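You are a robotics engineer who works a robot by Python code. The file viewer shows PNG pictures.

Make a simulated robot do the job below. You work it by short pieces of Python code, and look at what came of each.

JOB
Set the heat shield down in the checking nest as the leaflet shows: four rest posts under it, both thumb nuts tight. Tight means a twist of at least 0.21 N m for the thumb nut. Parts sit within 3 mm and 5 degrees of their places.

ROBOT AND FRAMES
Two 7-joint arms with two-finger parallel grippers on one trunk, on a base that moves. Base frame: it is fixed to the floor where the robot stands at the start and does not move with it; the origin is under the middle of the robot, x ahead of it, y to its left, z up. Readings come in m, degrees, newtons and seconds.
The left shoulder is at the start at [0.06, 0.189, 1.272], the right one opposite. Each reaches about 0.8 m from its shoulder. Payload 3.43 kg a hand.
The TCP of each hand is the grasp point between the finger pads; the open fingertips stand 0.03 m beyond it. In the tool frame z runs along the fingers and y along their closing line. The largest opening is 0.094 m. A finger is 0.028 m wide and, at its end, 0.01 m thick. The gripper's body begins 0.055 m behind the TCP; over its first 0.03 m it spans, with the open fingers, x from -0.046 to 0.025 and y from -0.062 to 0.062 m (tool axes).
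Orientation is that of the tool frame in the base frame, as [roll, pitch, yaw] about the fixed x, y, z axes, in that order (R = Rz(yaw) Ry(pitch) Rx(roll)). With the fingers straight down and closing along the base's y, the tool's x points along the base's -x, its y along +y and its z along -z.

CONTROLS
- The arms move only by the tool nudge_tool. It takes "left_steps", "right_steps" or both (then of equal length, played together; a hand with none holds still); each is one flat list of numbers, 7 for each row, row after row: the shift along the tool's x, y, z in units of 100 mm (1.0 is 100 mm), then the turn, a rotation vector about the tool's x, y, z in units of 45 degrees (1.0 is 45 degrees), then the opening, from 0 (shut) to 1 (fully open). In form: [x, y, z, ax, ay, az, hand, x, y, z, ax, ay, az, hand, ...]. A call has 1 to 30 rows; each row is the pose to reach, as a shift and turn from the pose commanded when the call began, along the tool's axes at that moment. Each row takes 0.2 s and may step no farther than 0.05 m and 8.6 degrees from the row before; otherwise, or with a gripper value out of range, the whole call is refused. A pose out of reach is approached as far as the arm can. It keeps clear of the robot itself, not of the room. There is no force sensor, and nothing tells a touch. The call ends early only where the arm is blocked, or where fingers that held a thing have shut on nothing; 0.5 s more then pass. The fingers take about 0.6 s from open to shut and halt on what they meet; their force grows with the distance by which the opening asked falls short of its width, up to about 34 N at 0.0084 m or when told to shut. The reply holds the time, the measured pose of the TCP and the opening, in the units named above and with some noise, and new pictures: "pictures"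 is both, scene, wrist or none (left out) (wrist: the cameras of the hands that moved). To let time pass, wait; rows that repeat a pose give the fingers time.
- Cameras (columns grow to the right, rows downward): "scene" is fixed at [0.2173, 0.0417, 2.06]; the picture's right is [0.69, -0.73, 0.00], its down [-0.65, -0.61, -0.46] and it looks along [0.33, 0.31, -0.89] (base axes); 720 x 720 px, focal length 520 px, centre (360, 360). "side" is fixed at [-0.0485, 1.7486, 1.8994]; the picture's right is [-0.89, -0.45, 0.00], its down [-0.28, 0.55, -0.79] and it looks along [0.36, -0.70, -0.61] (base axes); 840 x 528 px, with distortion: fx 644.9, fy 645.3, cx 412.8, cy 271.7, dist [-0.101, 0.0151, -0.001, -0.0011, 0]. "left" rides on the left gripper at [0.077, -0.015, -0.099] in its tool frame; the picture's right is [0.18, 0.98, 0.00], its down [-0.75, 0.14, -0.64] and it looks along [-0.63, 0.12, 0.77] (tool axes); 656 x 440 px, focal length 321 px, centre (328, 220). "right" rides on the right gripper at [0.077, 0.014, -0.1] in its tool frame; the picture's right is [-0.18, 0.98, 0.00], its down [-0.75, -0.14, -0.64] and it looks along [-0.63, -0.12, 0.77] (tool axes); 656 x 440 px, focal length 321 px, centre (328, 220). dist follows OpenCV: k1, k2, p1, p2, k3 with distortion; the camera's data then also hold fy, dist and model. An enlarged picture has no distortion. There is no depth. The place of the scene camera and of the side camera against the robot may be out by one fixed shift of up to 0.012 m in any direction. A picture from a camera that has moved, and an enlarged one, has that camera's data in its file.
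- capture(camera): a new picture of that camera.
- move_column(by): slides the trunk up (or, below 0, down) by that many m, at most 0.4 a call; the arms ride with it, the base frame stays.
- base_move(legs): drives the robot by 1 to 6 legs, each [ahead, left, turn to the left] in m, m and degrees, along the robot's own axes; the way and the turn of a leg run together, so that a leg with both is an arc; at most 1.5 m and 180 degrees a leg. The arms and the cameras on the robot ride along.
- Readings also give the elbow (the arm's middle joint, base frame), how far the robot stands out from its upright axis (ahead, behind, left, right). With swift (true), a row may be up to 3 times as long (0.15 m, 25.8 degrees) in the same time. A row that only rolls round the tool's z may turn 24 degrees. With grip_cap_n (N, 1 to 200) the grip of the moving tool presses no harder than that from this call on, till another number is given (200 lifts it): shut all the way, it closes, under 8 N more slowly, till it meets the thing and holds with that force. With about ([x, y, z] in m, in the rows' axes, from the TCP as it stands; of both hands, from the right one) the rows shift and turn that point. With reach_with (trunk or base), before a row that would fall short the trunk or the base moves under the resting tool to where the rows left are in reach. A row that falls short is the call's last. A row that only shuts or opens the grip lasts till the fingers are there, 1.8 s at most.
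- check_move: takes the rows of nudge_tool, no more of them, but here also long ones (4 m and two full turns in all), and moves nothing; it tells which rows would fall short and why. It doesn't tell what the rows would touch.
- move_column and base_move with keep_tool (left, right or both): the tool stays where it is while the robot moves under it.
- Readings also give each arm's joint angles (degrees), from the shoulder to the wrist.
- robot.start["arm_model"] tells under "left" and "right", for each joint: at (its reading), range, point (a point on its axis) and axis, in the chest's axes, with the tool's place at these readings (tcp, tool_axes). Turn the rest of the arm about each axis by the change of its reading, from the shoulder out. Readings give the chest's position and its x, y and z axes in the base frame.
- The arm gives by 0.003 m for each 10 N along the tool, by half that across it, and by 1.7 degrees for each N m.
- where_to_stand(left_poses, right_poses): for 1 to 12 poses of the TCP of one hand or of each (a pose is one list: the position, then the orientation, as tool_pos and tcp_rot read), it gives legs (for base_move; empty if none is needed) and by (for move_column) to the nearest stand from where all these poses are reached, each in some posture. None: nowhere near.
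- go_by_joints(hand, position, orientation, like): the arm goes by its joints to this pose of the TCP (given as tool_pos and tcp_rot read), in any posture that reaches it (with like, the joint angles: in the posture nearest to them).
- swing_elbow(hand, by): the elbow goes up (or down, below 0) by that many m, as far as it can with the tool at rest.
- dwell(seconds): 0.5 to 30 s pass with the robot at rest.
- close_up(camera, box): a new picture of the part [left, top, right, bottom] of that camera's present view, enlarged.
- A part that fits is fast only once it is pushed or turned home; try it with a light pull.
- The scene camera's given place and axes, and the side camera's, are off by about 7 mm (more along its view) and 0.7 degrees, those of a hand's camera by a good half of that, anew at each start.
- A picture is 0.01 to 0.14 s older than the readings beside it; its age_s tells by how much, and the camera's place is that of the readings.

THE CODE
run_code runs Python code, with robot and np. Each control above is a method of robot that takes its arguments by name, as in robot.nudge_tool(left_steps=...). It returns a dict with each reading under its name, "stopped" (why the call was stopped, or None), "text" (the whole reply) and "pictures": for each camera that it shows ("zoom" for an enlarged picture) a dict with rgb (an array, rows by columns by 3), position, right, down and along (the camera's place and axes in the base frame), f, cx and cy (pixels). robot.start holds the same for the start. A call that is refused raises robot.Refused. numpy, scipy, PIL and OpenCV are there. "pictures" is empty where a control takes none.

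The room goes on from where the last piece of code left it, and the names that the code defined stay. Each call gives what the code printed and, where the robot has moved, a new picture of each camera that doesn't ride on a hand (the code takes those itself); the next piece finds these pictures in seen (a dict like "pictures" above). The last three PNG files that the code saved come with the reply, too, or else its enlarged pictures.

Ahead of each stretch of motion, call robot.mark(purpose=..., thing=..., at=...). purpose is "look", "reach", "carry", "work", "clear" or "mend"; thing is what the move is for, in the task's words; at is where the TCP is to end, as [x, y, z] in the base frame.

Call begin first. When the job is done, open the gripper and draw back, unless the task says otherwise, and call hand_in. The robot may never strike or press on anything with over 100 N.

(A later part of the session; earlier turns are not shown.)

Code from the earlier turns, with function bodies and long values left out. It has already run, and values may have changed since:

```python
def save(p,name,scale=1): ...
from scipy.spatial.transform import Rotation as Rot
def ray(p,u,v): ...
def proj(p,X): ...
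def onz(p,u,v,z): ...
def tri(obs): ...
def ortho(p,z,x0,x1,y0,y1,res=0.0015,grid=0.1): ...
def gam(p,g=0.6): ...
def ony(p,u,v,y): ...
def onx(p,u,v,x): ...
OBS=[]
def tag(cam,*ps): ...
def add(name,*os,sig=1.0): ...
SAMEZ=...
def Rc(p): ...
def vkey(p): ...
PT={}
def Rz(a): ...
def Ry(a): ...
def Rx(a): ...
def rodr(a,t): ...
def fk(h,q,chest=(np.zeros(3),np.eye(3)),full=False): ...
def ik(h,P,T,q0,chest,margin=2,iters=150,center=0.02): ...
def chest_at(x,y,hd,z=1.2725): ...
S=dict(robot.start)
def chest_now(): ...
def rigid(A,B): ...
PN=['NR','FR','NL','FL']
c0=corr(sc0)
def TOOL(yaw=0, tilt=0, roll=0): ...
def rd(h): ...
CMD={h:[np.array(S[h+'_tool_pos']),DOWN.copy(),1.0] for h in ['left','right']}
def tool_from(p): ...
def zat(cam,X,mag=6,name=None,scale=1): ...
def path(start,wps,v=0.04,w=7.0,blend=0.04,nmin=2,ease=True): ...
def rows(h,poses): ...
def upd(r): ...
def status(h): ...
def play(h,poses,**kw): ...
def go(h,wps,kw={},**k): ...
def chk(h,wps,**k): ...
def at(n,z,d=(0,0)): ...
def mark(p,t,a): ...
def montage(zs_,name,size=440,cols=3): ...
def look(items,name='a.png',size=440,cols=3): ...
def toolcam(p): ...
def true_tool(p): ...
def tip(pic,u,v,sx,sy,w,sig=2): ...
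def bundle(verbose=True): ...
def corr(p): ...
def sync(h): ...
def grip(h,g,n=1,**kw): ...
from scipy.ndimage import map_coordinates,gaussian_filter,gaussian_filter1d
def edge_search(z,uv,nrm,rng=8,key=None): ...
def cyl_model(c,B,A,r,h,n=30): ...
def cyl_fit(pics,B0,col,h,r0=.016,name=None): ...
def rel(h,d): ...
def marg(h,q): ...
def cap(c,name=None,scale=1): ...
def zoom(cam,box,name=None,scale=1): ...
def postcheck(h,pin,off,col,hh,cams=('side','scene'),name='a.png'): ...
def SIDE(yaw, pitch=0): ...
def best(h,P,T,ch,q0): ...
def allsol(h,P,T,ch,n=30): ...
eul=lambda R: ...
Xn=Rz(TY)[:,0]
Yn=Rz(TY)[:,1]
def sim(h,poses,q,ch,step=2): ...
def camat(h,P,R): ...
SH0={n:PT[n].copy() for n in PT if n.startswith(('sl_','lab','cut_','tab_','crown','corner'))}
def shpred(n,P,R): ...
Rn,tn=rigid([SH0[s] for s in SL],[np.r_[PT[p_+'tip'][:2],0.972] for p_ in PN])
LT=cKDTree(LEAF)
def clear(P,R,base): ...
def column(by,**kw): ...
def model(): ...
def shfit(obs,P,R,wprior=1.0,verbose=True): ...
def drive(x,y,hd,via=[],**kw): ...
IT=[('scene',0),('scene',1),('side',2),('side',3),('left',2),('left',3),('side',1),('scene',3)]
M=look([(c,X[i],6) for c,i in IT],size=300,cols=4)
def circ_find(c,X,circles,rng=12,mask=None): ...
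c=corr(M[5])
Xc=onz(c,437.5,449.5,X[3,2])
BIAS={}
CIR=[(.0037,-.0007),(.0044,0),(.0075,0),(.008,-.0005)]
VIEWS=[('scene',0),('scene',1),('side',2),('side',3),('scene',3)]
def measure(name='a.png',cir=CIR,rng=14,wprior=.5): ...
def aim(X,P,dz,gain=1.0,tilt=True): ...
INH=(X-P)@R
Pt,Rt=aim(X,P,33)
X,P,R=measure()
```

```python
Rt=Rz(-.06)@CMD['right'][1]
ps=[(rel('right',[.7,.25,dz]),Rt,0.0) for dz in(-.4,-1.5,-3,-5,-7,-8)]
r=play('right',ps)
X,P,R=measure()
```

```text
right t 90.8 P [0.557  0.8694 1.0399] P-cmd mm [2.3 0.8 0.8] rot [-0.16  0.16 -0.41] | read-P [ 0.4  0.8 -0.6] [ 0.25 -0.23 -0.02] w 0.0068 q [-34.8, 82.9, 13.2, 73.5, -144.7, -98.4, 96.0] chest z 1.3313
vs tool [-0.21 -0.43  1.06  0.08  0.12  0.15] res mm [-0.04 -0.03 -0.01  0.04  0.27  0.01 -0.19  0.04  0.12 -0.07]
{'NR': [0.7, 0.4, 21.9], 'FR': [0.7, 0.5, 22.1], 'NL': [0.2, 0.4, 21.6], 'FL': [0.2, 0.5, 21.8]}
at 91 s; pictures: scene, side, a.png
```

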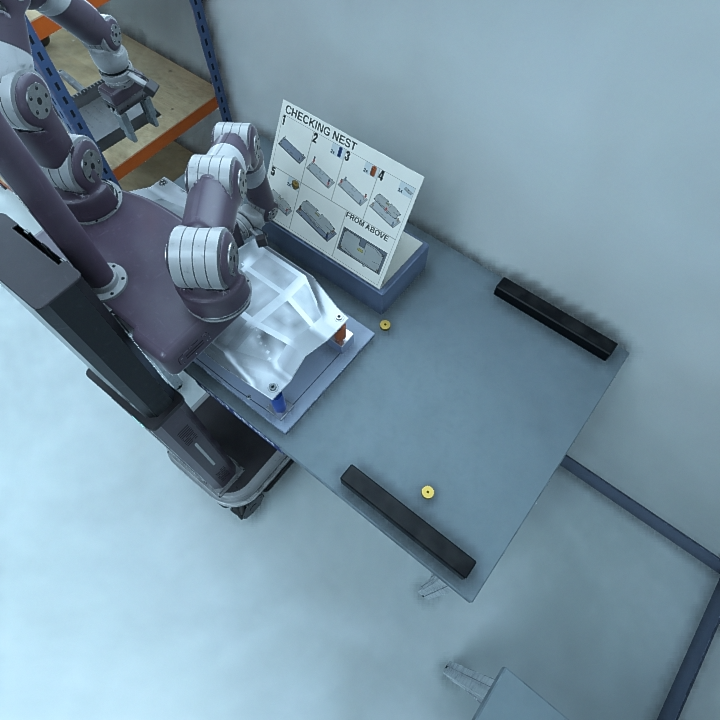

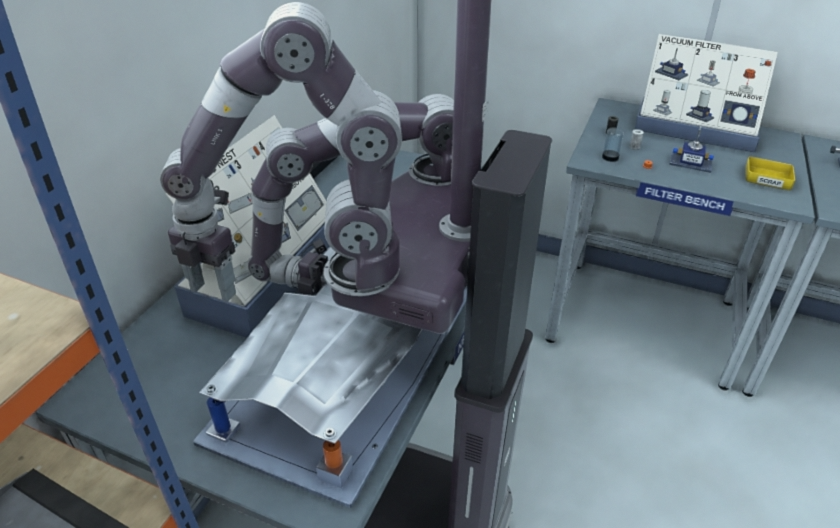

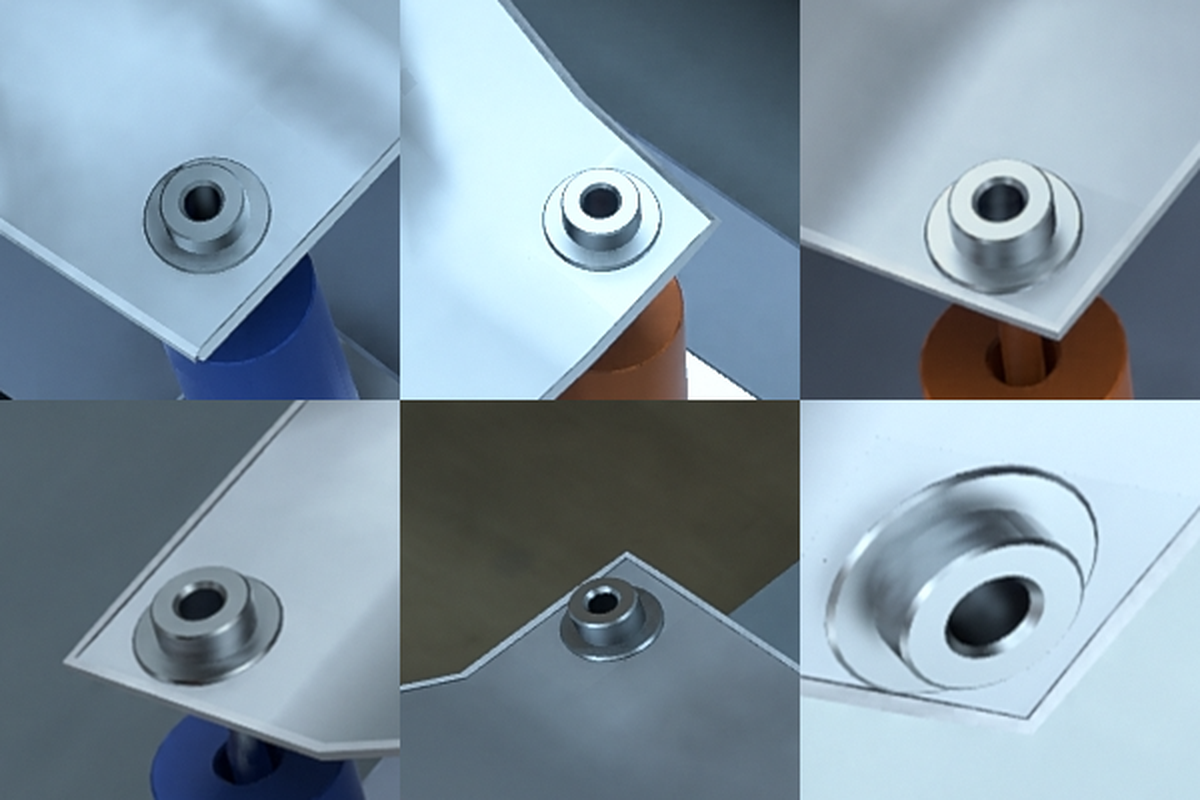

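```python
r=go('right',[(rel('right',[-.3,-.3,-21.5]),None,None)],v=0.004)
X,P,R=measure(cir=CIR[2:]+[(.012,-.008)])
zoom('side',[190,190,400,330],'b.png')
```

```text
right t 92.6 P [0.5565 0.8683 1.0213] P-cmd mm [2.2 0.  3.6] rot [ 0.09  0.29 -0.39] | read-P [ 0.2  1.4 -2.7] [ 0.   -0.36 -0.03] w 0.0068 q [-34.8, 87.2, 12.5, 69.5, -144.6, -98.7, 96.2] chest z 1.3314
vs tool [-0.43  0.04 -0.6  -0.14  0.11  0.12] res mm [-0.02  0.19 -0.03 -0.14  0.05 -0.11 -0.15  0.06  0.01  0.06]
{'NR': [-0.2, 0.0, 1.6], 'FR': [-0.2, 0.1, 1.3], 'NL': [-0.5, 0.0, 1.7], 'FL': [-0.5, 0.1, 1.4]}
at 93 s; pictures: scene, side, a.png, b.png
```

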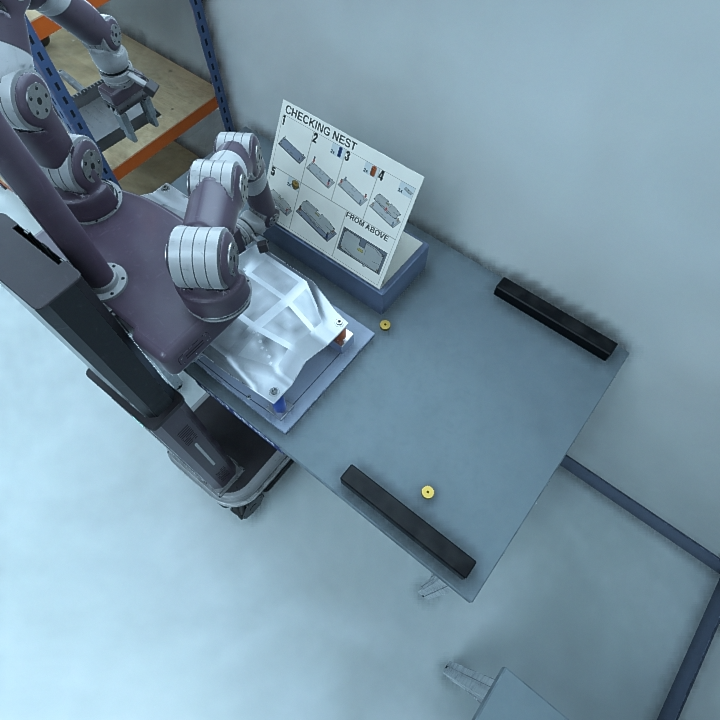

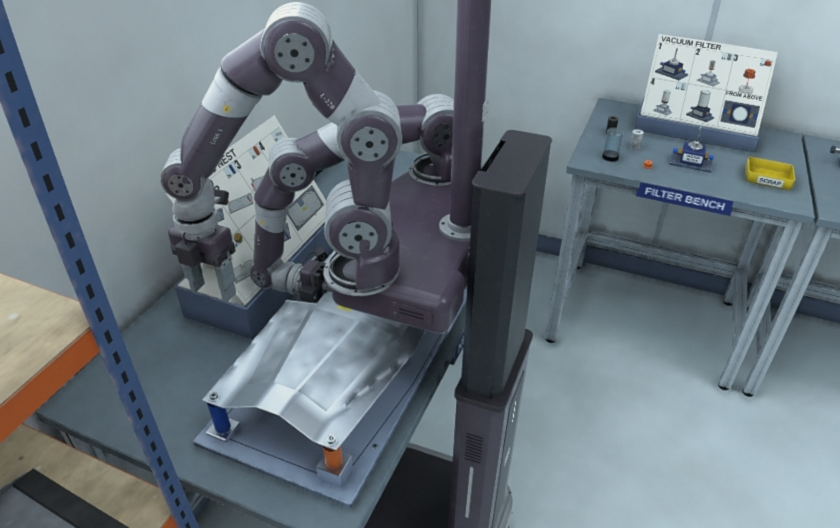

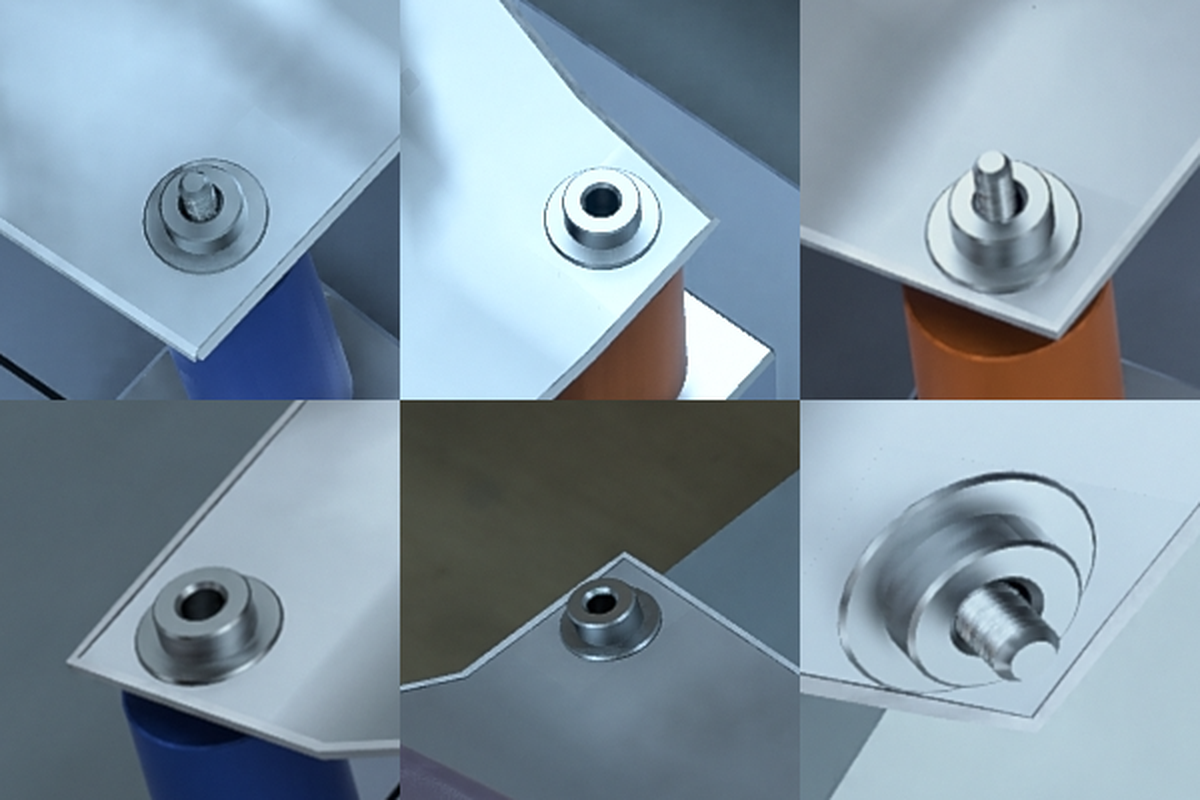

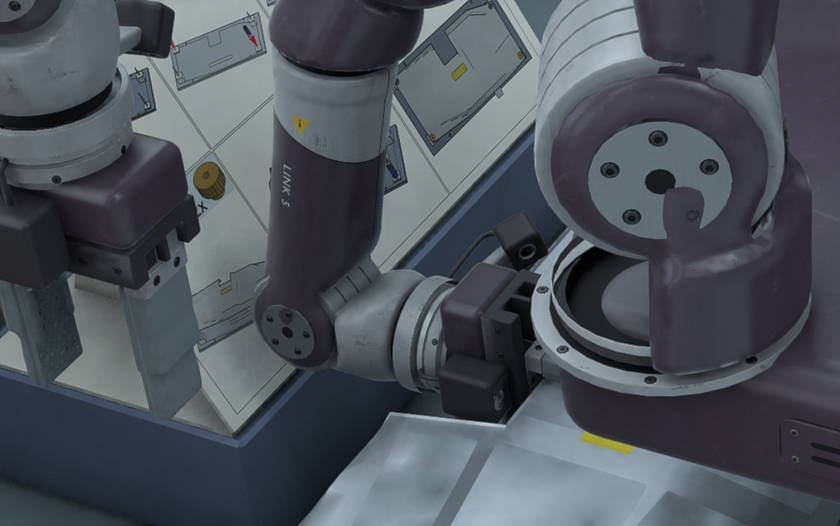

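```python
Pc=CMD['right'][0].copy();Pt0=P.copy();print(Pc,Pt0)
E=Rn@SH0['cut_in_near']+tn;w0=(Pt0-E)@Xn;print('w0',w0,'edge z',E[2]+.0015)
YW=np.degrees(np.arctan2(CMD['right'][1][1,2],CMD['right'][1][0,2]))%360;print(YW)
def clr(dw,dz,al,op=.094):
    a=np.radians(al);t=np.array([-np.cos(a),-np.sin(a)]);n=np.array([-np.sin(a),np.cos(a)]);c=np.array([w0+dw,dz])
    sh=np.array([[w,z] for w in np.linspace(-.15,0,76) for z in(-.004,.004)])-c;l=sh@t;m_=sh@n
    box=lambda l0,l1,m0,m1:np.hypot(np.maximum(np.maximum(l0-l,l-l1),0),np.maximum(np.maximum(m0-m_,m_-m1),0)).min()
    W=Pt0+dw*Xn+[0,0,dz]+.205*(np.cos(a)*Xn+[0,0,np.sin(a)])
    return np.array([box(-.055,.03,op/2,op/2+.02),box(-.055,.03,-op/2-.02,-op/2),box(-.12,-.05,-.066,.066),LT.query(W)[0]-.04]).round(3)
K=[(.006,.0,10),(.025,.002,22),(.048,.008,33),(.062,.025,40),(.068,.06,45),(.065,.115,50)]
wpo=[(Pc+dw*Xn+[0,0,dz+.002],SIDE(YW,al),1.0) for dw,dz,al in K]
ps=path([Pc,CMD['right'][1],1.0],wpo,v=.025,w=6,blend=.01)
for P_,R_,g in ps:
    d=P_-Pc;al=np.degrees(np.arcsin(-R_[2,2]));print(round(d@Xn,3),round(d[2],3),round(al),clr(d@Xn,d[2]-.002,al))
print(robot.check_move(right_steps=rows('right',ps))['text'])
q=sim('right',ps,S['right_joint angles'],chest_now(),4)
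n2=onz(c0,427.5,491.5,.87)
M=look([('scene',n2,6),('scene','nut1',6)],size=440)
```

```text
[0.5543 0.8683 1.0176] [0.5565 0.8683 1.0213]
w0 -0.04572251213632045 edge z 1.0191135079289757
184.82751667361933
0.001 0.0 2 [0.04  0.044 0.005 0.022]
0.003 0.001 6 [0.039 0.04  0.007 0.028]
0.008 0.002 11 [0.036 0.036 0.013 0.037]
0.017 0.003 17 [0.033 0.034 0.022 0.044]
0.026 0.004 23 [0.03  0.034 0.031 0.051]
0.038 0.007 28 [0.029 0.035 0.044 0.059]
0.049 0.012 34 [0.029 0.037 0.057 0.069]
0.06 0.026 39 [0.038 0.034 0.074 0.084]
0.065 0.047 43 [0.055 0.03  0.093 0.103]
0.068 0.07 46 [0.076 0.036 0.111 0.122]
0.066 0.094 48 [0.097 0.049 0.129 0.142]
0.065 0.111 49 [0.113 0.063 0.143 0.158]
0.065 0.117 50 [0.118 0.067 0.147 0.163]
every row is in reach
0 [0.555 0.868 1.018] [ -35.   86.   13.   70. -145.  -97.   96.] 0.0
4 [0.581 0.87  1.022] [ -34.   71.   15.   82. -148.  -78.   97.] 0.0
8 [0.62  0.873 1.065] [ -34.   53.   15.   94. -152.  -62.  101.] 0.0
12 [0.619 0.873 1.135] [ -36.   39.   13.  104. -155.  -60.  105.] 0.0
scene [0.525  0.1186 0.87  ] [220.  220.5]
scene nut1 [660.2 220. ]
at 93 s; pictures: scene, side, a.png
```

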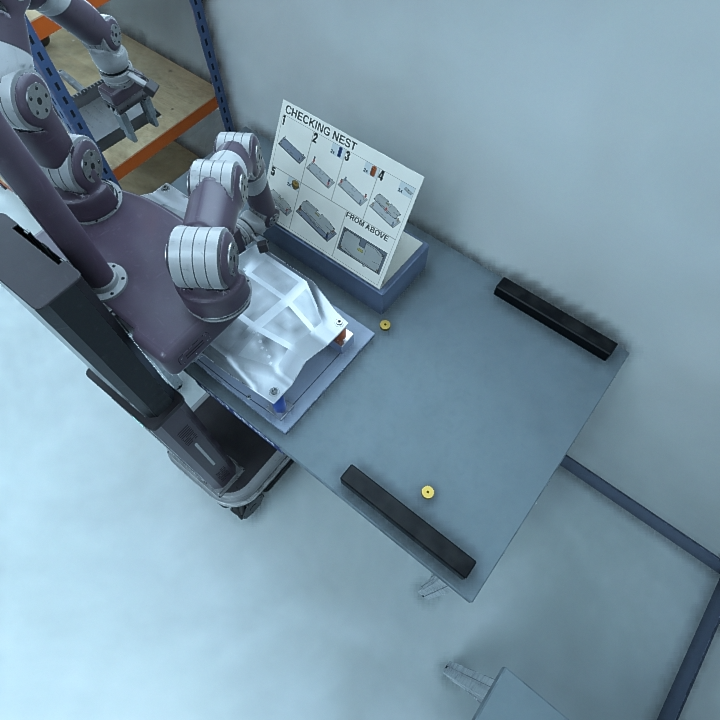

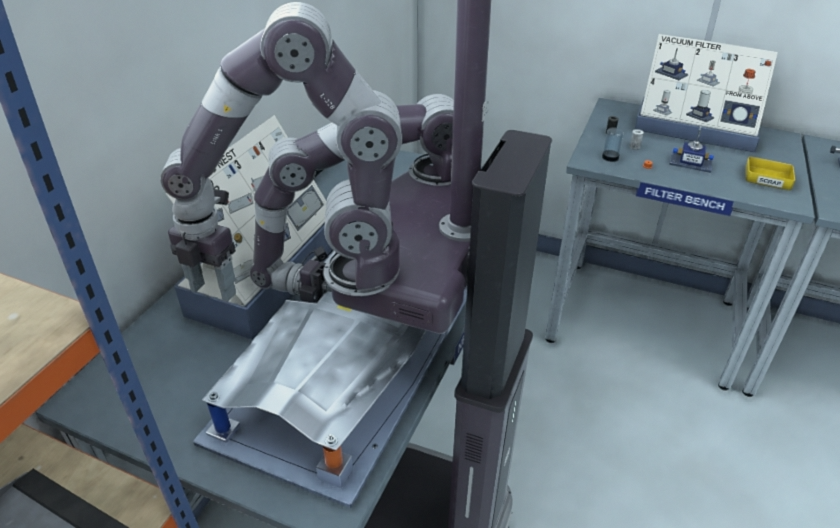

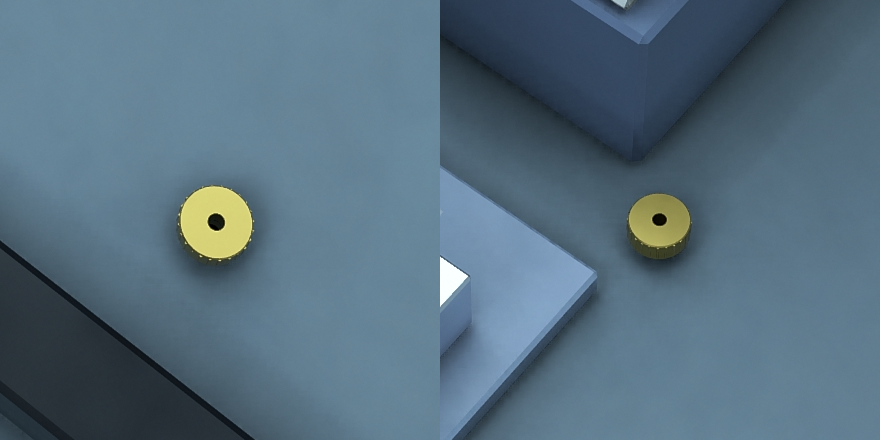

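```python
add('nut2',(M[0],216,222));PT['nut2']=onz(corr(M[0]),216,222,PT['nut1'][2]);SAMEZ.append(['nut1','nut2']);print(PT['nut2'],PT['nut1'])
c=corr(M[1]);print('box corner',onz(c,629,160,.851),onz(c,642,160,.851),'plate corner',onz(c,598,277,.864),onz(c,440,167,.865))
def LEAN(yaw,az,tilt): return Rot.from_rotvec(np.radians(tilt)*(Rz(az)@[0,-1,0])).as_matrix()@TOOL(yaw)
print(np.degrees(Rot.from_matrix(LEAN(YW-90,YW,40).T@SIDE(YW,50)).magnitude()))
wp2=[([.70,.80,1.13],LEAN(95,115,32),.7),([.76,.62,1.11],LEAN(95,50,22),.5),([.72,.43,1.08],LEAN(90,-30,12),.45),([.54,.30,1.05],TOOL(85),.45)]
ps2=path(list(ps[-1]),wp2,v=.04,w=6)
q=sim('right',ps2,q,chest_now(),2)
full=ps[1::2]+ps2;print(len(full),robot.check_move(right_steps=rows('right',full))['text'])
```

```text
[0.5237 0.1194 0.8696] [0.7901 0.4814 0.8696]
box corner [0.8133 0.5195 0.851 ] [0.8172 0.5151 0.851 ] plate corner [0.7525 0.4843 0.864 ] [0.7466 0.5739 0.865 ]
2.2460635689949668e-14
0 [0.622 0.87  1.134] [ -35.   38.   13.  105. -154.  -59.  104.] 0.0
2 [0.642 0.852 1.133] [ -29.   33.   16.  111. -150.  -50.   94.] 0.0
4 [0.665 0.832 1.132] [ -22.   28.   19.  116. -142.  -42.   77.] 0.0
6 [0.688 0.811 1.131] [ -13.   23.   24.  118. -128.  -37.   55.] 0.0
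8 [0.711 0.767 1.126] [  -4.   19.   29.  119. -120.  -33.   37.] 0.0
10 [0.734 0.697 1.119] [   8.   14.   35.  119. -115.  -25.   19.] 0.0
12 [0.754 0.627 1.11 ] [  19.    7.   45.  114. -106.  -20.   -1.] 0.0
14 [0.746 0.553 1.099] [  29.    9.   46.  112. -109.  -14.   -8.] 0.0
16 [0.73  0.477 1.087] [  38.   13.   43.  111. -113.   -7.  -12.] 0.0
18 [0.696 0.414 1.076] [  49.   18.   40.  110. -117.   -3.  -17.] 0.0
20 [0.634 0.368 1.066] [  63.   31.   23.  118. -125.   -3.  -21.] 0.0
22 [0.571 0.323 1.055] [  75.   53.  -12.  132. -164.   -6.    7.] 0.0014
24 [0.54 0.3  1.05] [  82.   55.  -12.  128. -164.   -8.    1.] 0.0111
Traceback (most recent call last):
  File "code71", line 8, in <module>
    full=ps[1::2]+ps2;print(len(full),robot.check_move(right_steps=rows('right',full))['text'])
                                      ~~~~~~~~~~~~~~~~^^^^^^^^^^^^^^^^^^^^^^^^^^^^^^^^
Refused: steps must be a list of 7 to 210 entries
at 93 s; pictures: none, as the robot has not moved
```

```python
SR=fk('right',S['right_joint angles'],chest_now(),True)[2][1];print(SR)
azf=lambda P_:np.degrees(np.arctan2(P_[1]-SR[1],P_[0]-SR[0]))
def inpl(P_,yaw,t,g): return (P_,LEAN(yaw,azf(P_),t),g)
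wp2=[([.71,.80,1.13],LEAN(95,105,34),.7),([.79,.66,1.11],LEAN(95,35,30),.5),inpl([.79,.55,1.10],92,28,.45),inpl([.75,.45,1.085],90,19,.45),inpl([.66,.36,1.07],88,9,.45),inpl([.54,.30,1.05],85,0,.45)]
allp=path([Pc,CMD['right'][1],1.0],wpo[:-1]+[(wpo[-1][0]+[0,0,-.01],wpo[-1][1],1.0)]+wp2,v=.04,w=7,blend=.012)
for P_,R_,g in allp[:11]:
    d=P_-Pc;al=np.degrees(np.arcsin(-R_[2,2]));print(round(d@Xn,3),round(d@Yn,3),round(d[2],3),round(al),clr(d@Xn,d[2]-.002,al))
q=sim('right',allp,S['right_joint angles'],chest_now(),2)
print(len(allp))
sub=[allp[i] for i in np.linspace(0,len(allp)-1,min(30,len(allp))).round().astype(int)]
print(robot.check_move(right_steps=rows('right',sub))['text'])
```

```text
[0.4565 0.6346 1.3318]
0.001 0.0 0.0 2 [0.04  0.043 0.005 0.022]
0.004 0.0 0.001 7 [0.038 0.039 0.008 0.03 ]
0.012 0.0 0.003 14 [0.035 0.034 0.017 0.04 ]
0.023 0.0 0.004 21 [0.031 0.034 0.028 0.049]
0.037 0.0 0.007 28 [0.029 0.035 0.042 0.058]
0.051 0.0 0.014 34 [0.029 0.037 0.059 0.071]
0.063 0.0 0.035 41 [0.044 0.032 0.082 0.092]
0.067 -0.0 0.073 46 [0.078 0.037 0.113 0.126]
0.067 -0.002 0.106 51 [0.106 0.061 0.141 0.157]
0.079 -0.013 0.108 55 [0.104 0.074 0.153 0.164]
0.091 -0.025 0.109 58 [0.102 0.088 0.161 0.166]
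0 [0.555 0.868 1.018] [ -35.   86.   13.   71. -145.  -97.   96.] 0.0
2 [0.566 0.869 1.02 ] [ -35.   77.   14.   78. -147.  -85.   96.] 0.0
4 [0.591 0.871 1.025] [ -34.   68.   15.   84. -149.  -73.   97.] 0.0
6 [0.617 0.873 1.052] [ -34.   56.   16.   92. -152.  -63.  100.] 0.0
8 [0.621 0.871 1.124] [ -35.   39.   15.  104. -154.  -58.  104.] 0.0
10 [0.647 0.85  1.126] [ -28.   32.   17.  111. -148.  -47.   90.] 0.0
12 [0.674 0.829 1.128] [ -20.   26.   22.  116. -136.  -38.   69.] 0.0
14 [0.7   0.808 1.129] [ -10.   20.   29.  117. -118.  -36.   42.] 0.0
16 [0.729 0.767 1.125] [  -2.   14.   36.  117. -107.  -31.   22.] 0.0
18 [0.759 0.715 1.118] [  5.   6.  48. 113. -93. -23.   1.] 0.0
20 [0.788 0.662 1.11 ] [ 12.  -6.  67. 102. -76. -20. -24.] 0.0
22 [0.79  0.598 1.104] [ 16. -15.  78.  96. -66.  -9. -37.] 0.0
24 [0.783 0.532 1.097] [ 22. -18.  84.  90. -12.  -3. -97.] 0.0002
26 [0.754 0.46  1.086] [ 35.  -2.  68.  95. -23.  -1. -98.] 0.0
28 [0.702 0.402 1.077] [  49.   17.   43.  108.  -33.   -2. -100.] 0.0
30 [0.644 0.352 1.067] [  61.   39.    9.  124.  -43.   -1. -101.] 0.0
32 [0.575 0.317 1.056] [  75.   53.  -12.  131. -164.   -5.    7.] 0.0033
34 [0.54 0.3  1.05] [  82.   55.  -12.  128. -164.   -8.    1.] 0.0111
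35
right hand would fall short: row 28, 29, 30 (row 28: the arm can't take that pose from this posture; short by 0.056 m and 4.0 degrees; another posture of the arm reaches the last pose; with reach_with the robot looks for a place from which the rows are in reach)
at 93 s; pictures: scene, side
```

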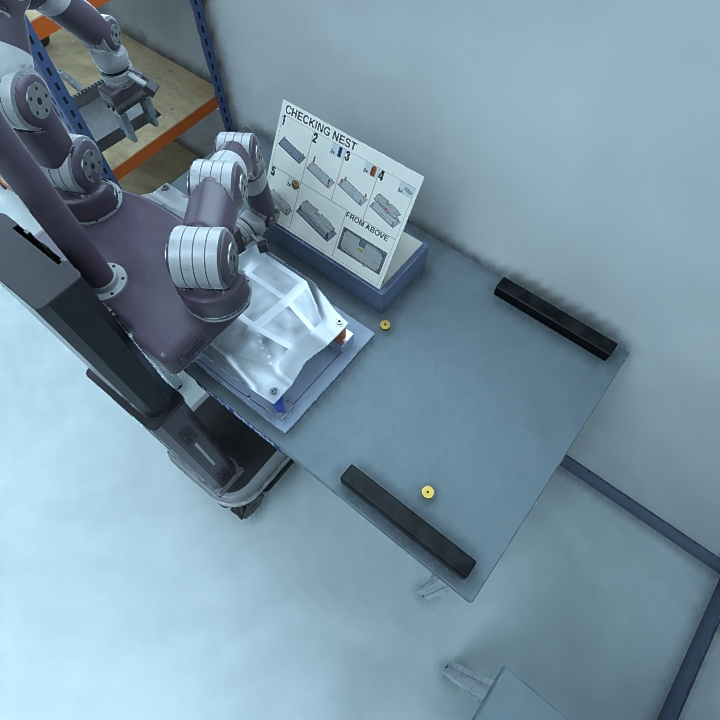

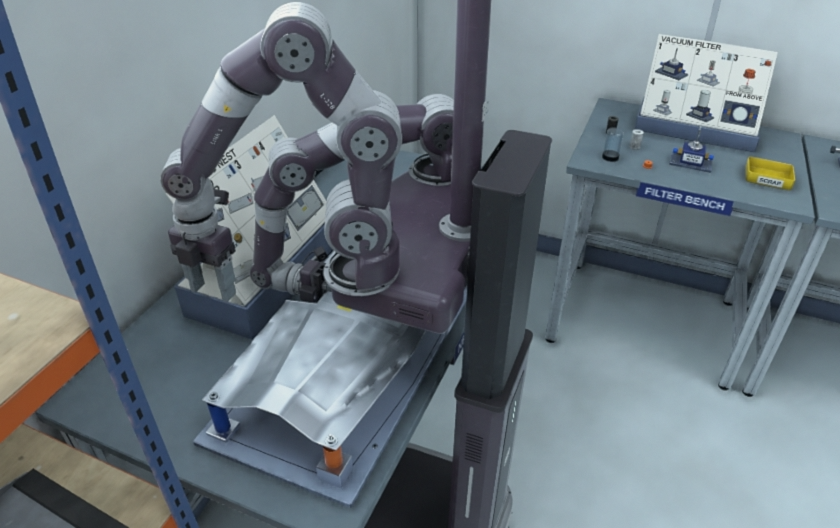

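```python
from scipy.interpolate import PchipInterpolator
ch=chest_now();qa,_=ik('right',wpo[-1][0],wpo[-1][1],[-36,39,13,104,-155,-60,105],ch,center=0)
qe,_=ik('right',np.array([.56,.27,1.07]),TOOL(70),[75,48,18,100,0,14,-140],ch,center=0);print(qa,qe)
Q=np.array([qa,[-8,28,16,116,-85,-38,10],[22,26,18,120,-6,-27,-78],[45,34,18,114,0,-6,-108],qe])
f=PchipInterpolator([0,1.1,2.1,2.9,3.9],Q)
wp2=[]
for s_ in np.linspace(0,3.9,14)[1:]:
    P_,R_=fk('right',f(s_),ch);wp2.append((P_,R_,float(np.interp(s_,[0,2],[1,.45]))));print(P_.round(3),round(LT.query(P_+.03*R_[:,2])[0],3))
wp2[-1]=(np.array([.56,.27,1.07]),TOOL(70),.45)
allp=path([Pc,CMD['right'][1],1.0],wpo+wp2,v=.045,w=7.8,blend=.012)
for P_,R_,g in allp[:9]:
    d=P_-Pc;al=np.degrees(np.arcsin(-R_[2,2]));print(round(d@Xn,3),round(d@Yn,3),round(d[2],3),round(al),clr(d@Xn,d[2]-.002,al))
q=sim('right',allp,S['right_joint angles'],chest_now(),2)
print(len(allp))
sub=[allp[i] for i in np.linspace(0,len(allp)-1,min(30,len(allp))).round().astype(int)]
print(robot.check_move(right_steps=rows('right',sub))['text'])
```

```text
[ -35.7074   38.8131   13.1625  104.5229 -154.5935  -60.3789  105.4386] [  78.7502   39.7232   15.4364  104.2683    0.0978   20.5575 -144.2308]
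[0.651 0.895 1.144] 0.218
[0.706 0.901 1.157] 0.171
[0.774 0.878 1.167] 0.111
[0.842 0.823 1.173] 0.051
[0.902 0.726 1.178] 0.002
[0.917 0.605 1.174] 0.01
[0.891 0.509 1.164] 0.035
[0.851 0.446 1.139] 0.103
[0.801 0.399 1.104] 0.156
[0.746 0.36  1.081] 0.207
[0.688 0.324 1.07 ] 0.26
[0.627 0.294 1.067] 0.316
[0.56 0.27 1.07] 0.376
0.001 -0.0 0.0 2 [0.04  0.043 0.005 0.022]
0.005 0.0 0.002 8 [0.038 0.038 0.009 0.031]
0.014 0.0 0.003 15 [0.034 0.034 0.019 0.041]
0.027 -0.0 0.005 23 [0.03  0.034 0.032 0.052]
0.043 0.0 0.009 31 [0.028 0.036 0.049 0.063]
0.058 0.0 0.023 38 [0.035 0.035 0.07  0.081]
0.067 0.0 0.06 45 [0.066 0.033 0.103 0.113]
0.066 -0.0 0.103 49 [0.106 0.056 0.136 0.151]
0.073 0.005 0.119 51 [0.119 0.075 0.155 0.162]
0 [0.555 0.868 1.018] [ -35.   86.   13.   71. -145.  -97.   96.] 0.0
2 [0.569 0.869 1.021] [ -34.   76.   15.   78. -147.  -84.   96.] 0.0
4 [0.597 0.871 1.026] [ -34.   66.   15.   85. -150.  -71.   98.] 0.0
6 [0.621 0.873 1.077] [ -34.   50.   15.   96. -153.  -61.  102.] 0.0
8 [0.627 0.878 1.137] [ -34.   37.   14.  105. -151.  -58.  100.] 0.0
10 [0.648 0.893 1.143] [ -29.   34.   16.  107. -139.  -54.   82.] 0.0
12 [0.685 0.899 1.152] [ -24.   30.   18.  108. -127.  -49.   65.] 0.0
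14 [0.731 0.892 1.161] [ -18.   26.   22.  109. -114.  -44.   46.] 0.0
16 [0.784 0.869 1.168] [-12.  22.  27. 108. -99. -40.  27.] 0.0
18 [0.839 0.825 1.173] [ -6.  18.  33. 106. -83. -36.   8.] 0.0
20 [0.881 0.76  1.176] [  1.  13.  40. 103. -67. -31.  -9.] 0.0
22 [0.907 0.683 1.176] [  7.   8.  49.  99. -49. -26. -27.] 0.0
24 [0.915 0.597 1.173] [ 14.   2.  58.  93. -29. -21. -48.] 0.0
26 [0.891 0.513 1.164] [ 22.  -2.  64.  89. -13. -14. -70.] 0.0
28 [0.847 0.443 1.136] [ 31.   0.  65.  86.  -9.  -7. -85.] 0.0
30 [0.788 0.39  1.099] [ 41.  12.  54.  92. -21.  -1. -83.] 0.0
32 [0.718 0.343 1.076] [ 53.  39.  12. 116. -31.  -1. -86.] 0.0
34 [0.642 0.301 1.068] [  66.   52.  -10.  123.    2.    8. -132.] 0.0
36 [0.57  0.274 1.07 ] [  77.   52.   -8.  118.    1.   17. -143.] 0.0
37 [0.56 0.27 1.07] [  79.   51.   -7.  117.    0.   19. -144.] 0.0
38
every row is in reach
at 93 s; pictures: scene, side
```

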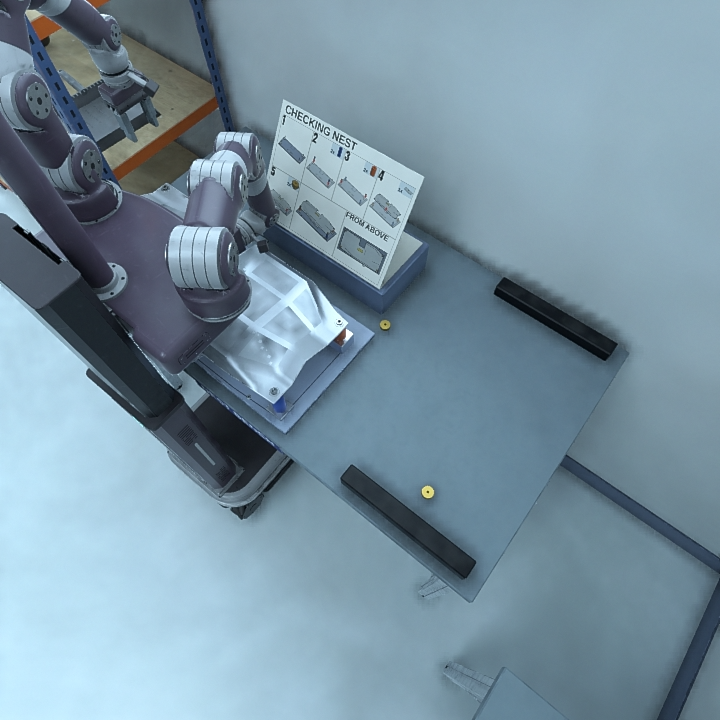

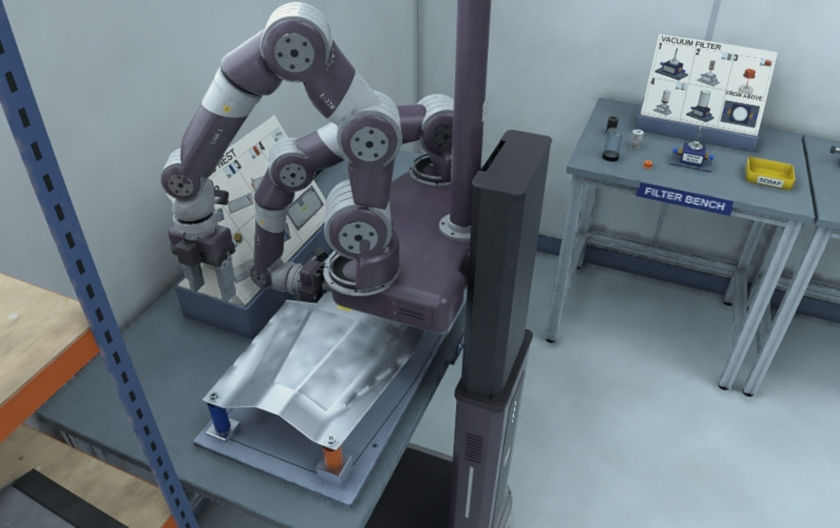

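```python
Q=np.array([qa,[-5,26,25,122,-85,-29,8],[28,25,27,123,-6,-19,-82],[50,36,20,114,0,-3,-112],qe])
f=PchipInterpolator([0,1.1,2.1,2.9,3.9],Q)
wp2=[]
for s_ in np.linspace(0,3.9,14)[1:]:
    P_,R_=fk('right',f(s_),ch);wp2.append((P_,R_,float(np.interp(s_,[0,2],[1,.45]))))
    print(P_.round(3),round(LT.query([P_+R_@[0,y_,z_] for y_ in(-.06,.06) for z_ in(.03,-.06)])[0].min(),3),round(min((P_+R_@[0,y_,.03])[2] for y_ in(-.057,.057)),3))
wp2[-1]=(np.array([.56,.27,1.07]),TOOL(70),.45)
allp=path([Pc,CMD['right'][1],1.0],wpo+wp2,v=.047,w=8.2,blend=.012)
for P_,R_,g in allp[:9]:
    d=P_-Pc;al=np.degrees(np.arcsin(-R_[2,2]));print(round(d@Xn,3),round(d@Yn,3),round(d[2],3),round(al),clr(d@Xn,d[2]-.002,al))
q=sim('right',allp,S['right_joint angles'],chest_now(),2)
print(len(allp))
sub=[allp[i] for i in np.linspace(0,len(allp)-1,min(30,len(allp))).round().astype(int)]
print(robot.check_move(right_steps=rows('right',sub))['text'])
```

```text
[0.634 0.873 1.126] 0.159 1.072
[0.668 0.857 1.119] 0.128 1.075
[0.714 0.82  1.111] 0.084 1.08
[0.766 0.763 1.105] 0.04 1.071
[0.811 0.677 1.101] 0.012 1.057
[0.815 0.575 1.097] 0.019 1.047
[0.785 0.5   1.092] 0.075 1.042
[0.758 0.45  1.08 ] 0.125 1.033
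[0.736 0.401 1.065] 0.173 1.021
[0.705 0.356 1.06 ] 0.221 1.02
[0.664 0.318 1.06 ] 0.268 1.024
[0.615 0.289 1.063] 0.312 1.03
[0.56 0.27 1.07] 0.356 1.04
0.001 0.0 0.0 2 [0.04  0.043 0.005 0.022]
0.005 -0.0 0.002 8 [0.038 0.038 0.009 0.032]
0.016 0.0 0.003 16 [0.034 0.034 0.02  0.043]
0.029 0.0 0.005 24 [0.03  0.034 0.035 0.053]
0.046 -0.0 0.01 32 [0.028 0.037 0.052 0.066]
0.062 -0.0 0.029 40 [0.04  0.033 0.077 0.087]
0.067 0.0 0.073 46 [0.078 0.037 0.113 0.125]
0.066 -0.0 0.114 50 [0.115 0.066 0.146 0.161]
0.071 -0.001 0.113 52 [0.113 0.07  0.15  0.162]
0 [0.556 0.868 1.018] [ -35.   86.   13.   71. -145.  -97.   96.] 0.0
2 [0.57  0.869 1.021] [ -34.   76.   15.   79. -147.  -83.   96.] 0.0
4 [0.6   0.872 1.028] [ -34.   65.   16.   86. -150.  -70.   98.] 0.0
6 [0.622 0.873 1.091] [ -35.   47.   15.   98. -153.  -61.  102.] 0.0
8 [0.625 0.873 1.131] [ -33.   36.   16.  107. -148.  -55.   96.] 0.0
10 [0.643 0.868 1.124] [ -26.   31.   21.  112. -134.  -46.   73.] 0.0
12 [0.679 0.848 1.117] [ -18.   25.   27.  115. -116.  -38.   49.] 0.0
14 [0.729 0.804 1.109] [ -8.  18.  37. 114. -99. -31.  25.] 0.0
16 [0.779 0.738 1.104] [  1.  11.  48. 108. -83. -24.   5.] 0.0
18 [0.812 0.658 1.101] [ 10.   2.  61. 100. -68. -17. -11.] 0.0
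20 [0.811 0.567 1.097] [ 19.  -7.  74.  92. -58.  -8. -23.] 0.0
22 [0.776 0.483 1.088] [ 31.  -6.  74.  90. -62.  -2. -29.] 0.0
24 [0.737 0.403 1.066] [ 44.  16.  51.  97. -70.  -0. -35.] 0.0
26 [0.68  0.333 1.06 ] [  58.   54.  -12.  129. -101.   -0.  -20.] 0.0014
28 [0.603 0.285 1.065] [  73.   54.  -12.  124. -164.  -10.   25.] 0.0131
30 [0.56 0.27 1.07] [  81.   51.   -6.  119. -164.  -15.   18.] 0.0207
31
every row is in reach
at 93 s; pictures: scene, side
```

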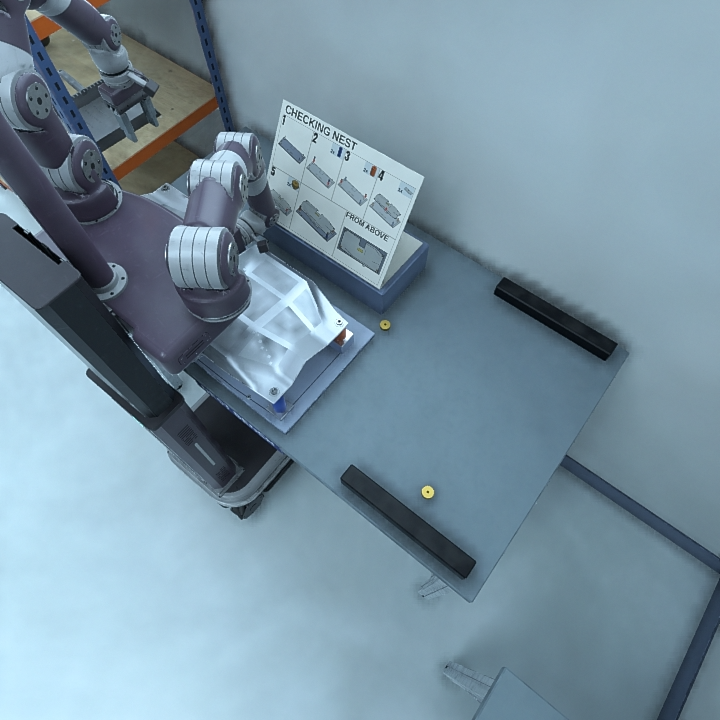

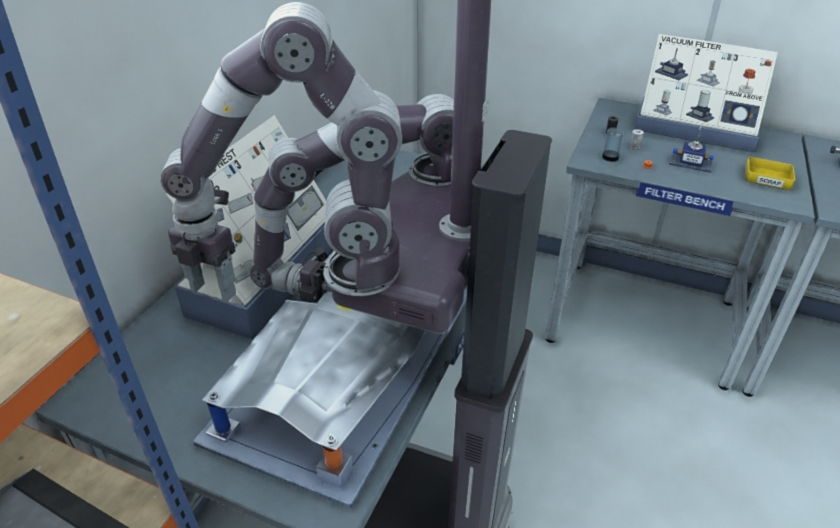

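```python
E1=(.365,.635,4.5);ch1=chest_at(*E1,1.3314)
qe,_=ik('right',at('nut2',1.03),TOOL(70),[75,48,18,100,0,14,-140],ch1,center=0);print(qe)
for s_ in np.linspace(0,1,9):
    P_,R_=fk('right',qa*(1-s_)+qe*s_,ch1)
    print(P_.round(3),round(LT.query([P_+R_@[0,y_,z_] for y_ in(-.06,.06) for z_ in(.03,-.06)])[0].min(),3),round(min((P_+R_@[0,y_,.03])[2] for y_ in(-.035,.035)),3))
mark('clear','heat shield',wpo[-1][0])
grip('right',1.0)
assert S['right_width']>.085
wpo[-1]=(wpo[-1][0]+[0,0,.02],wpo[-1][1],.45)
r=go('right',wpo,v=.03,w=6,blend=.01)
def shnow(name='a.png'):
    X0=model()+[0,0,.0015];obs=[];zz=[]
    for cam,i in VIEWS:
        z=zat(cam,X0[i]);c=corr(z);uv,s_=circ_find(c,X0[i],CIR[2:]+[(.012,-.008)],8);zz.append((z,uv));print(cam,PN[i],(uv-BIAS[cam,i]*c['f']-proj(c,X0[i])).round(1),round(s_,1))
    o=montage(zz,name,200,3);save(o[0]['rgb'],name,2)
shnow()
```

```text
[  80.0925   41.2224   20.4656  108.4048   -0.293     9.8441 -145.2988]
[0.602 0.688 1.135] 0.198 1.09
[0.68  0.692 1.124] 0.134 1.084
[0.777 0.645 1.115] 0.044 1.086
[0.856 0.541 1.104] 0.021 1.073
[0.88  0.399 1.09 ] 0.115 1.05
[0.837 0.258 1.073] 0.266 1.031
[0.74  0.156 1.055] 0.39 1.016
[0.624 0.112 1.04 ] 0.464 1.006
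[0.524 0.119 1.03 ] 0.494 1.0
right t 93.8 P [0.5564 0.8692 1.0195] P-cmd mm [2.1 0.9 1.9] rot [-0.12  0.3  -0.62] | read-P [ 0.6  0.4 -0.3] [-0.01  0.02  0.29] w 0.0934 q [-34.8, 87.5, 12.4, 69.3, -144.6, -98.9, 96.4] chest z 1.3313
right t 96.7 P [0.6218 0.8733 1.1563] P-cmd mm [2.6 0.3 1.6] rot [ 0.21 -0.22 -0.64] | read-P [ 0.5 -0.2 -0.6] [-0.09 -0.07  0.01] w 0.0422 q [-35.3, 34.8, 14.5, 104.2, -155.1, -62.8, 106.9] chest z 1.3317
scene NR [-0.3 -0.6] 3.6
scene FR [-0.5  0.4] 5.0
side NL [0.6 0.2] 3.6
side FL [1.2 0.8] 3.8
scene FL [-1.9 -0.9] 2.3
at 97 s; pictures: scene, side, a.png
```

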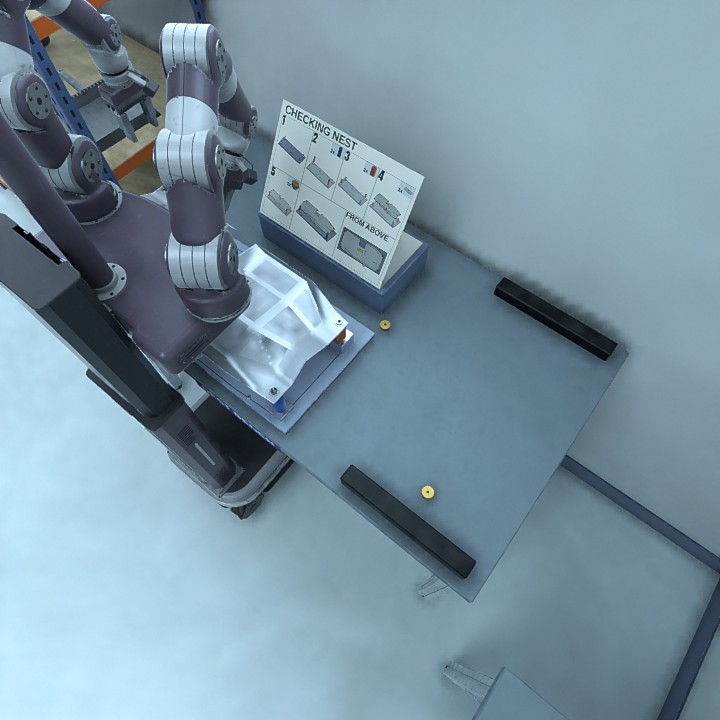

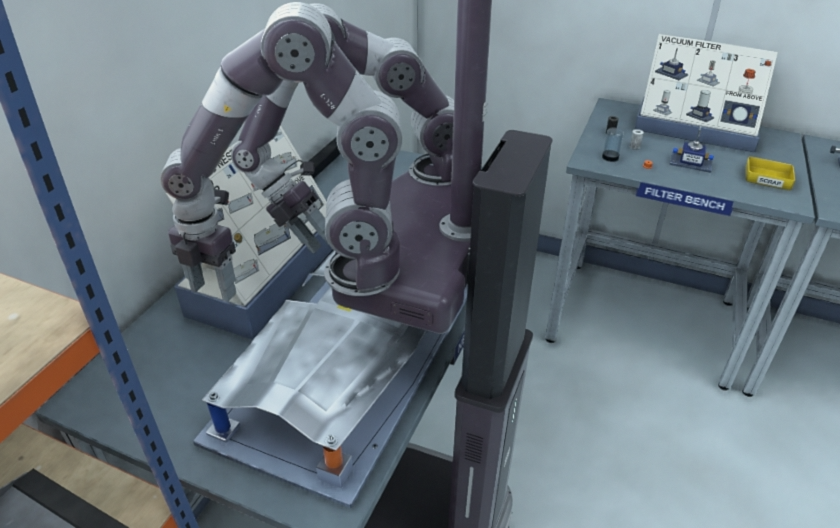

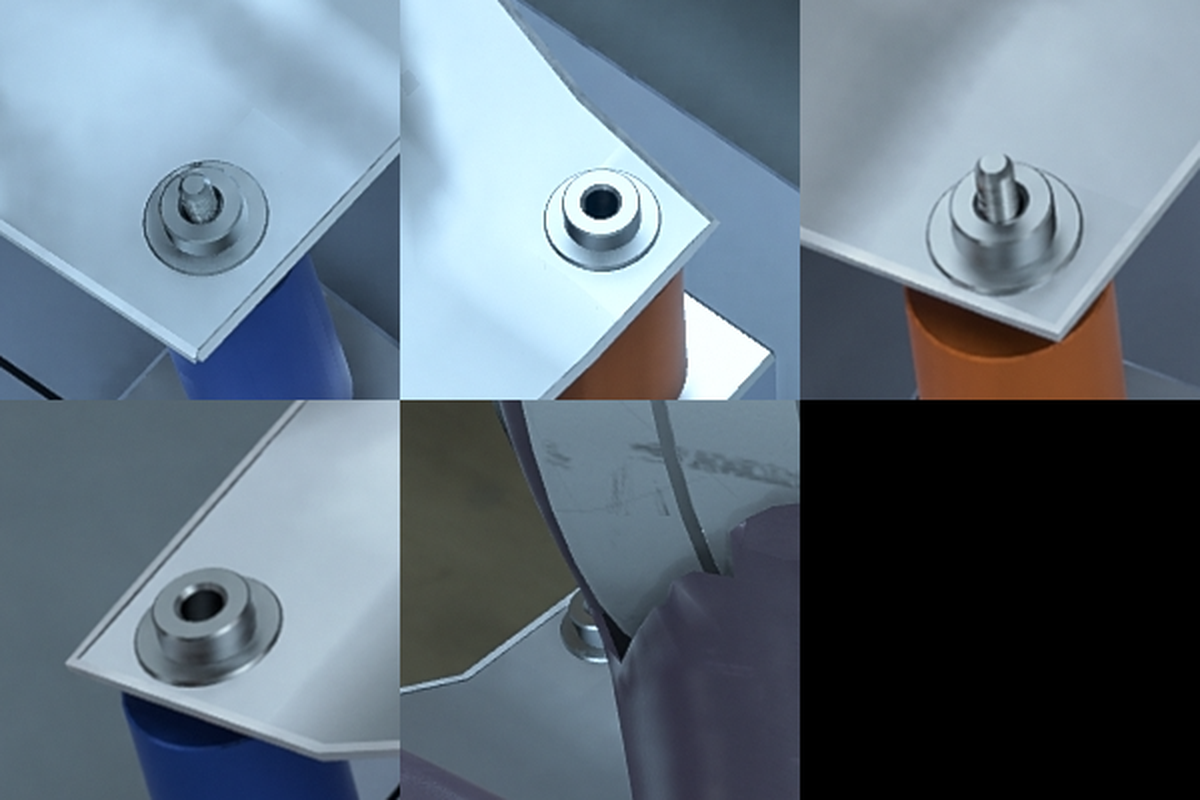

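```python
for E_ in [(.153,.554,-35,1.3314),(.165,.555,-35,1.3314)]:
    ch1=chest_at(*E_);print(E_)
    for h,n,z,T,q0 in [('left','nut1',1.05,TOOL(-102),[10,60,15,60,0,40,-80]),('left','nut1',.886,TOOL(-102),[10,80,15,50,0,40,-80]),('left','NLtip',1.08,TOOL(150),[110,60,15,60,0,40,70]),('left','NLtip',1.008,TOOL(150),[110,60,15,60,0,40,70]),
            ('right','nut2',1.03,TOOL(100),[0,60,15,60,0,40,-130]),('right','nut2',.886,TOOL(100),[0,80,15,50,0,30,-130]),('right','NRtip',1.06,TOOL(185),[-55,40,15,100,0,20,-160]),('right','NRtip',1.008,TOOL(185),[-55,40,15,100,0,20,-160])]:
        q,e=ik(h,at(n,z),T,q0,ch1,center=0);print(h,n,z,q.round(0),round(e,4))
qa=np.array(S['right_joint angles']);qe,_=ik('right',at('nut2',1.06),TOOL(100),[0,60,15,60,0,40,-130],ch1,center=0)
for s_ in np.linspace(0,1,9):
    P_,R_=fk('right',qa*(1-s_)+qe*s_,ch1)
    print(P_.round(3),round(min((P_+R_@[0,y_,.03])[2] for y_ in(-.035,.035)),3))
```

```text
(0.153, 0.554, -35, 1.3314)
left nut1 1.05 [ 13.  61.  14.  60.   0.  46. -80.] 0.0
left nut1 0.886 [ 13.  92.   8.  37.   0.  43. -80.] 0.0
left NLtip 1.08 [114.  56.  14.  62.  -0.  48.  71.] 0.0
left NLtip 1.008 [114.  66.  14.  57.  -0.  43.  71.] 0.0
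right nut2 1.03 [  -5.   58.   18.   65.   -0.   40. -130.] 0.0
right nut2 0.886 [  -5.   85.   13.   47.   -0.   36. -130.] 0.0
right NRtip 1.06 [ -58.   40.   17.  103.    0.   19. -162.] 0.0
right NRtip 1.008 [ -58.   48.   19.   98.    0.   14. -162.] 0.0
(0.165, 0.555, -35, 1.3314)
left nut1 1.05 [ 13.  58.  16.  63.   0.  43. -80.] 0.0
left nut1 0.886 [ 13.  88.  11.  42.   0.  39. -80.] 0.0
left NLtip 1.08 [116.  56.  14.  63.  -0.  47.  69.] 0.0
left NLtip 1.008 [116.  65.  15.  58.  -0.  42.  69.] 0.0
right nut2 1.03 [  -5.   56.   19.   67.   -0.   38. -130.] 0.0
right nut2 0.886 [  -5.   82.   15.   50.   -0.   33. -130.] 0.0
right NRtip 1.06 [ -59.   39.   18.  105.    0.   18. -161.] 0.0
right NRtip 1.008 [ -59.   47.   20.  101.    0.   12. -161.] 0.0
[0.383 0.444 1.155] 1.11
[0.474 0.452 1.138] 1.1
[0.563 0.418 1.133] 1.106
[0.628 0.347 1.131] 1.093
[0.654 0.259 1.127] 1.082
[0.641 0.177 1.114] 1.07
[0.601 0.123 1.095] 1.055
[0.555 0.105 1.073] 1.04
[0.524 0.119 1.06 ] 1.03
at 97 s; pictures: none, as the robot has not moved
```

```python
mark('reach','thumb nut',at('nut2',.886))
r=drive(.157,.553,-35)
assert not r['stopped']
qe,e=ik('right',at('nut2',1.06),TOOL(100),qe,chest_now(),center=0);print(qe,e)
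r=robot.go_by_joints(hand='right',position=[float(x) for x in at('nut2',1.06)],orientation=eul(TOOL(100)),like=[float(x) for x in qe]);upd(r)
CMD['right']=[at('nut2',1.06),TOOL(100),.45];status('right');status('left')
p=cap('right','b.png',1.5)
M=look([('right','nut2',5)])
```

```text
base [  0.1606   0.5584 -35.    ] -35.12401575616733 t 99.2
[  -4.3494   52.1697   18.5904   69.0293    0.1389   40.1493 -130.7871] 1.4162242626047166e-16
right t 103.0 P [0.5232 0.1179 1.0596] P-cmd mm [-0.4 -1.4 -0.4] rot [ 0.19  0.22 -0.23] | read-P [0.4 1.6 0.3] [-0.11 -0.1   0.03] w 0.0422 q [-4.5, 53.0, 15.3, 71.7, 0.0, 40.1, -130.4] chest z 1.3289
left t 103.0 P [0.5789 0.6387 1.222 ] P-cmd mm [ 0.9  2.7 -1.9] rot [ 0.31 -0.18 -0.79] | read-P [-1.2  0.4  1.7] [-0.11 -0.07 -0.03] w 0.0567 q [26.8, -8.2, 29.1, 121.5, -0.2, 37.2, 63.6] chest z 1.3289
right nut2 [220.4 222.3]
at 103 s; pictures: scene, side, b.png, a.png
```

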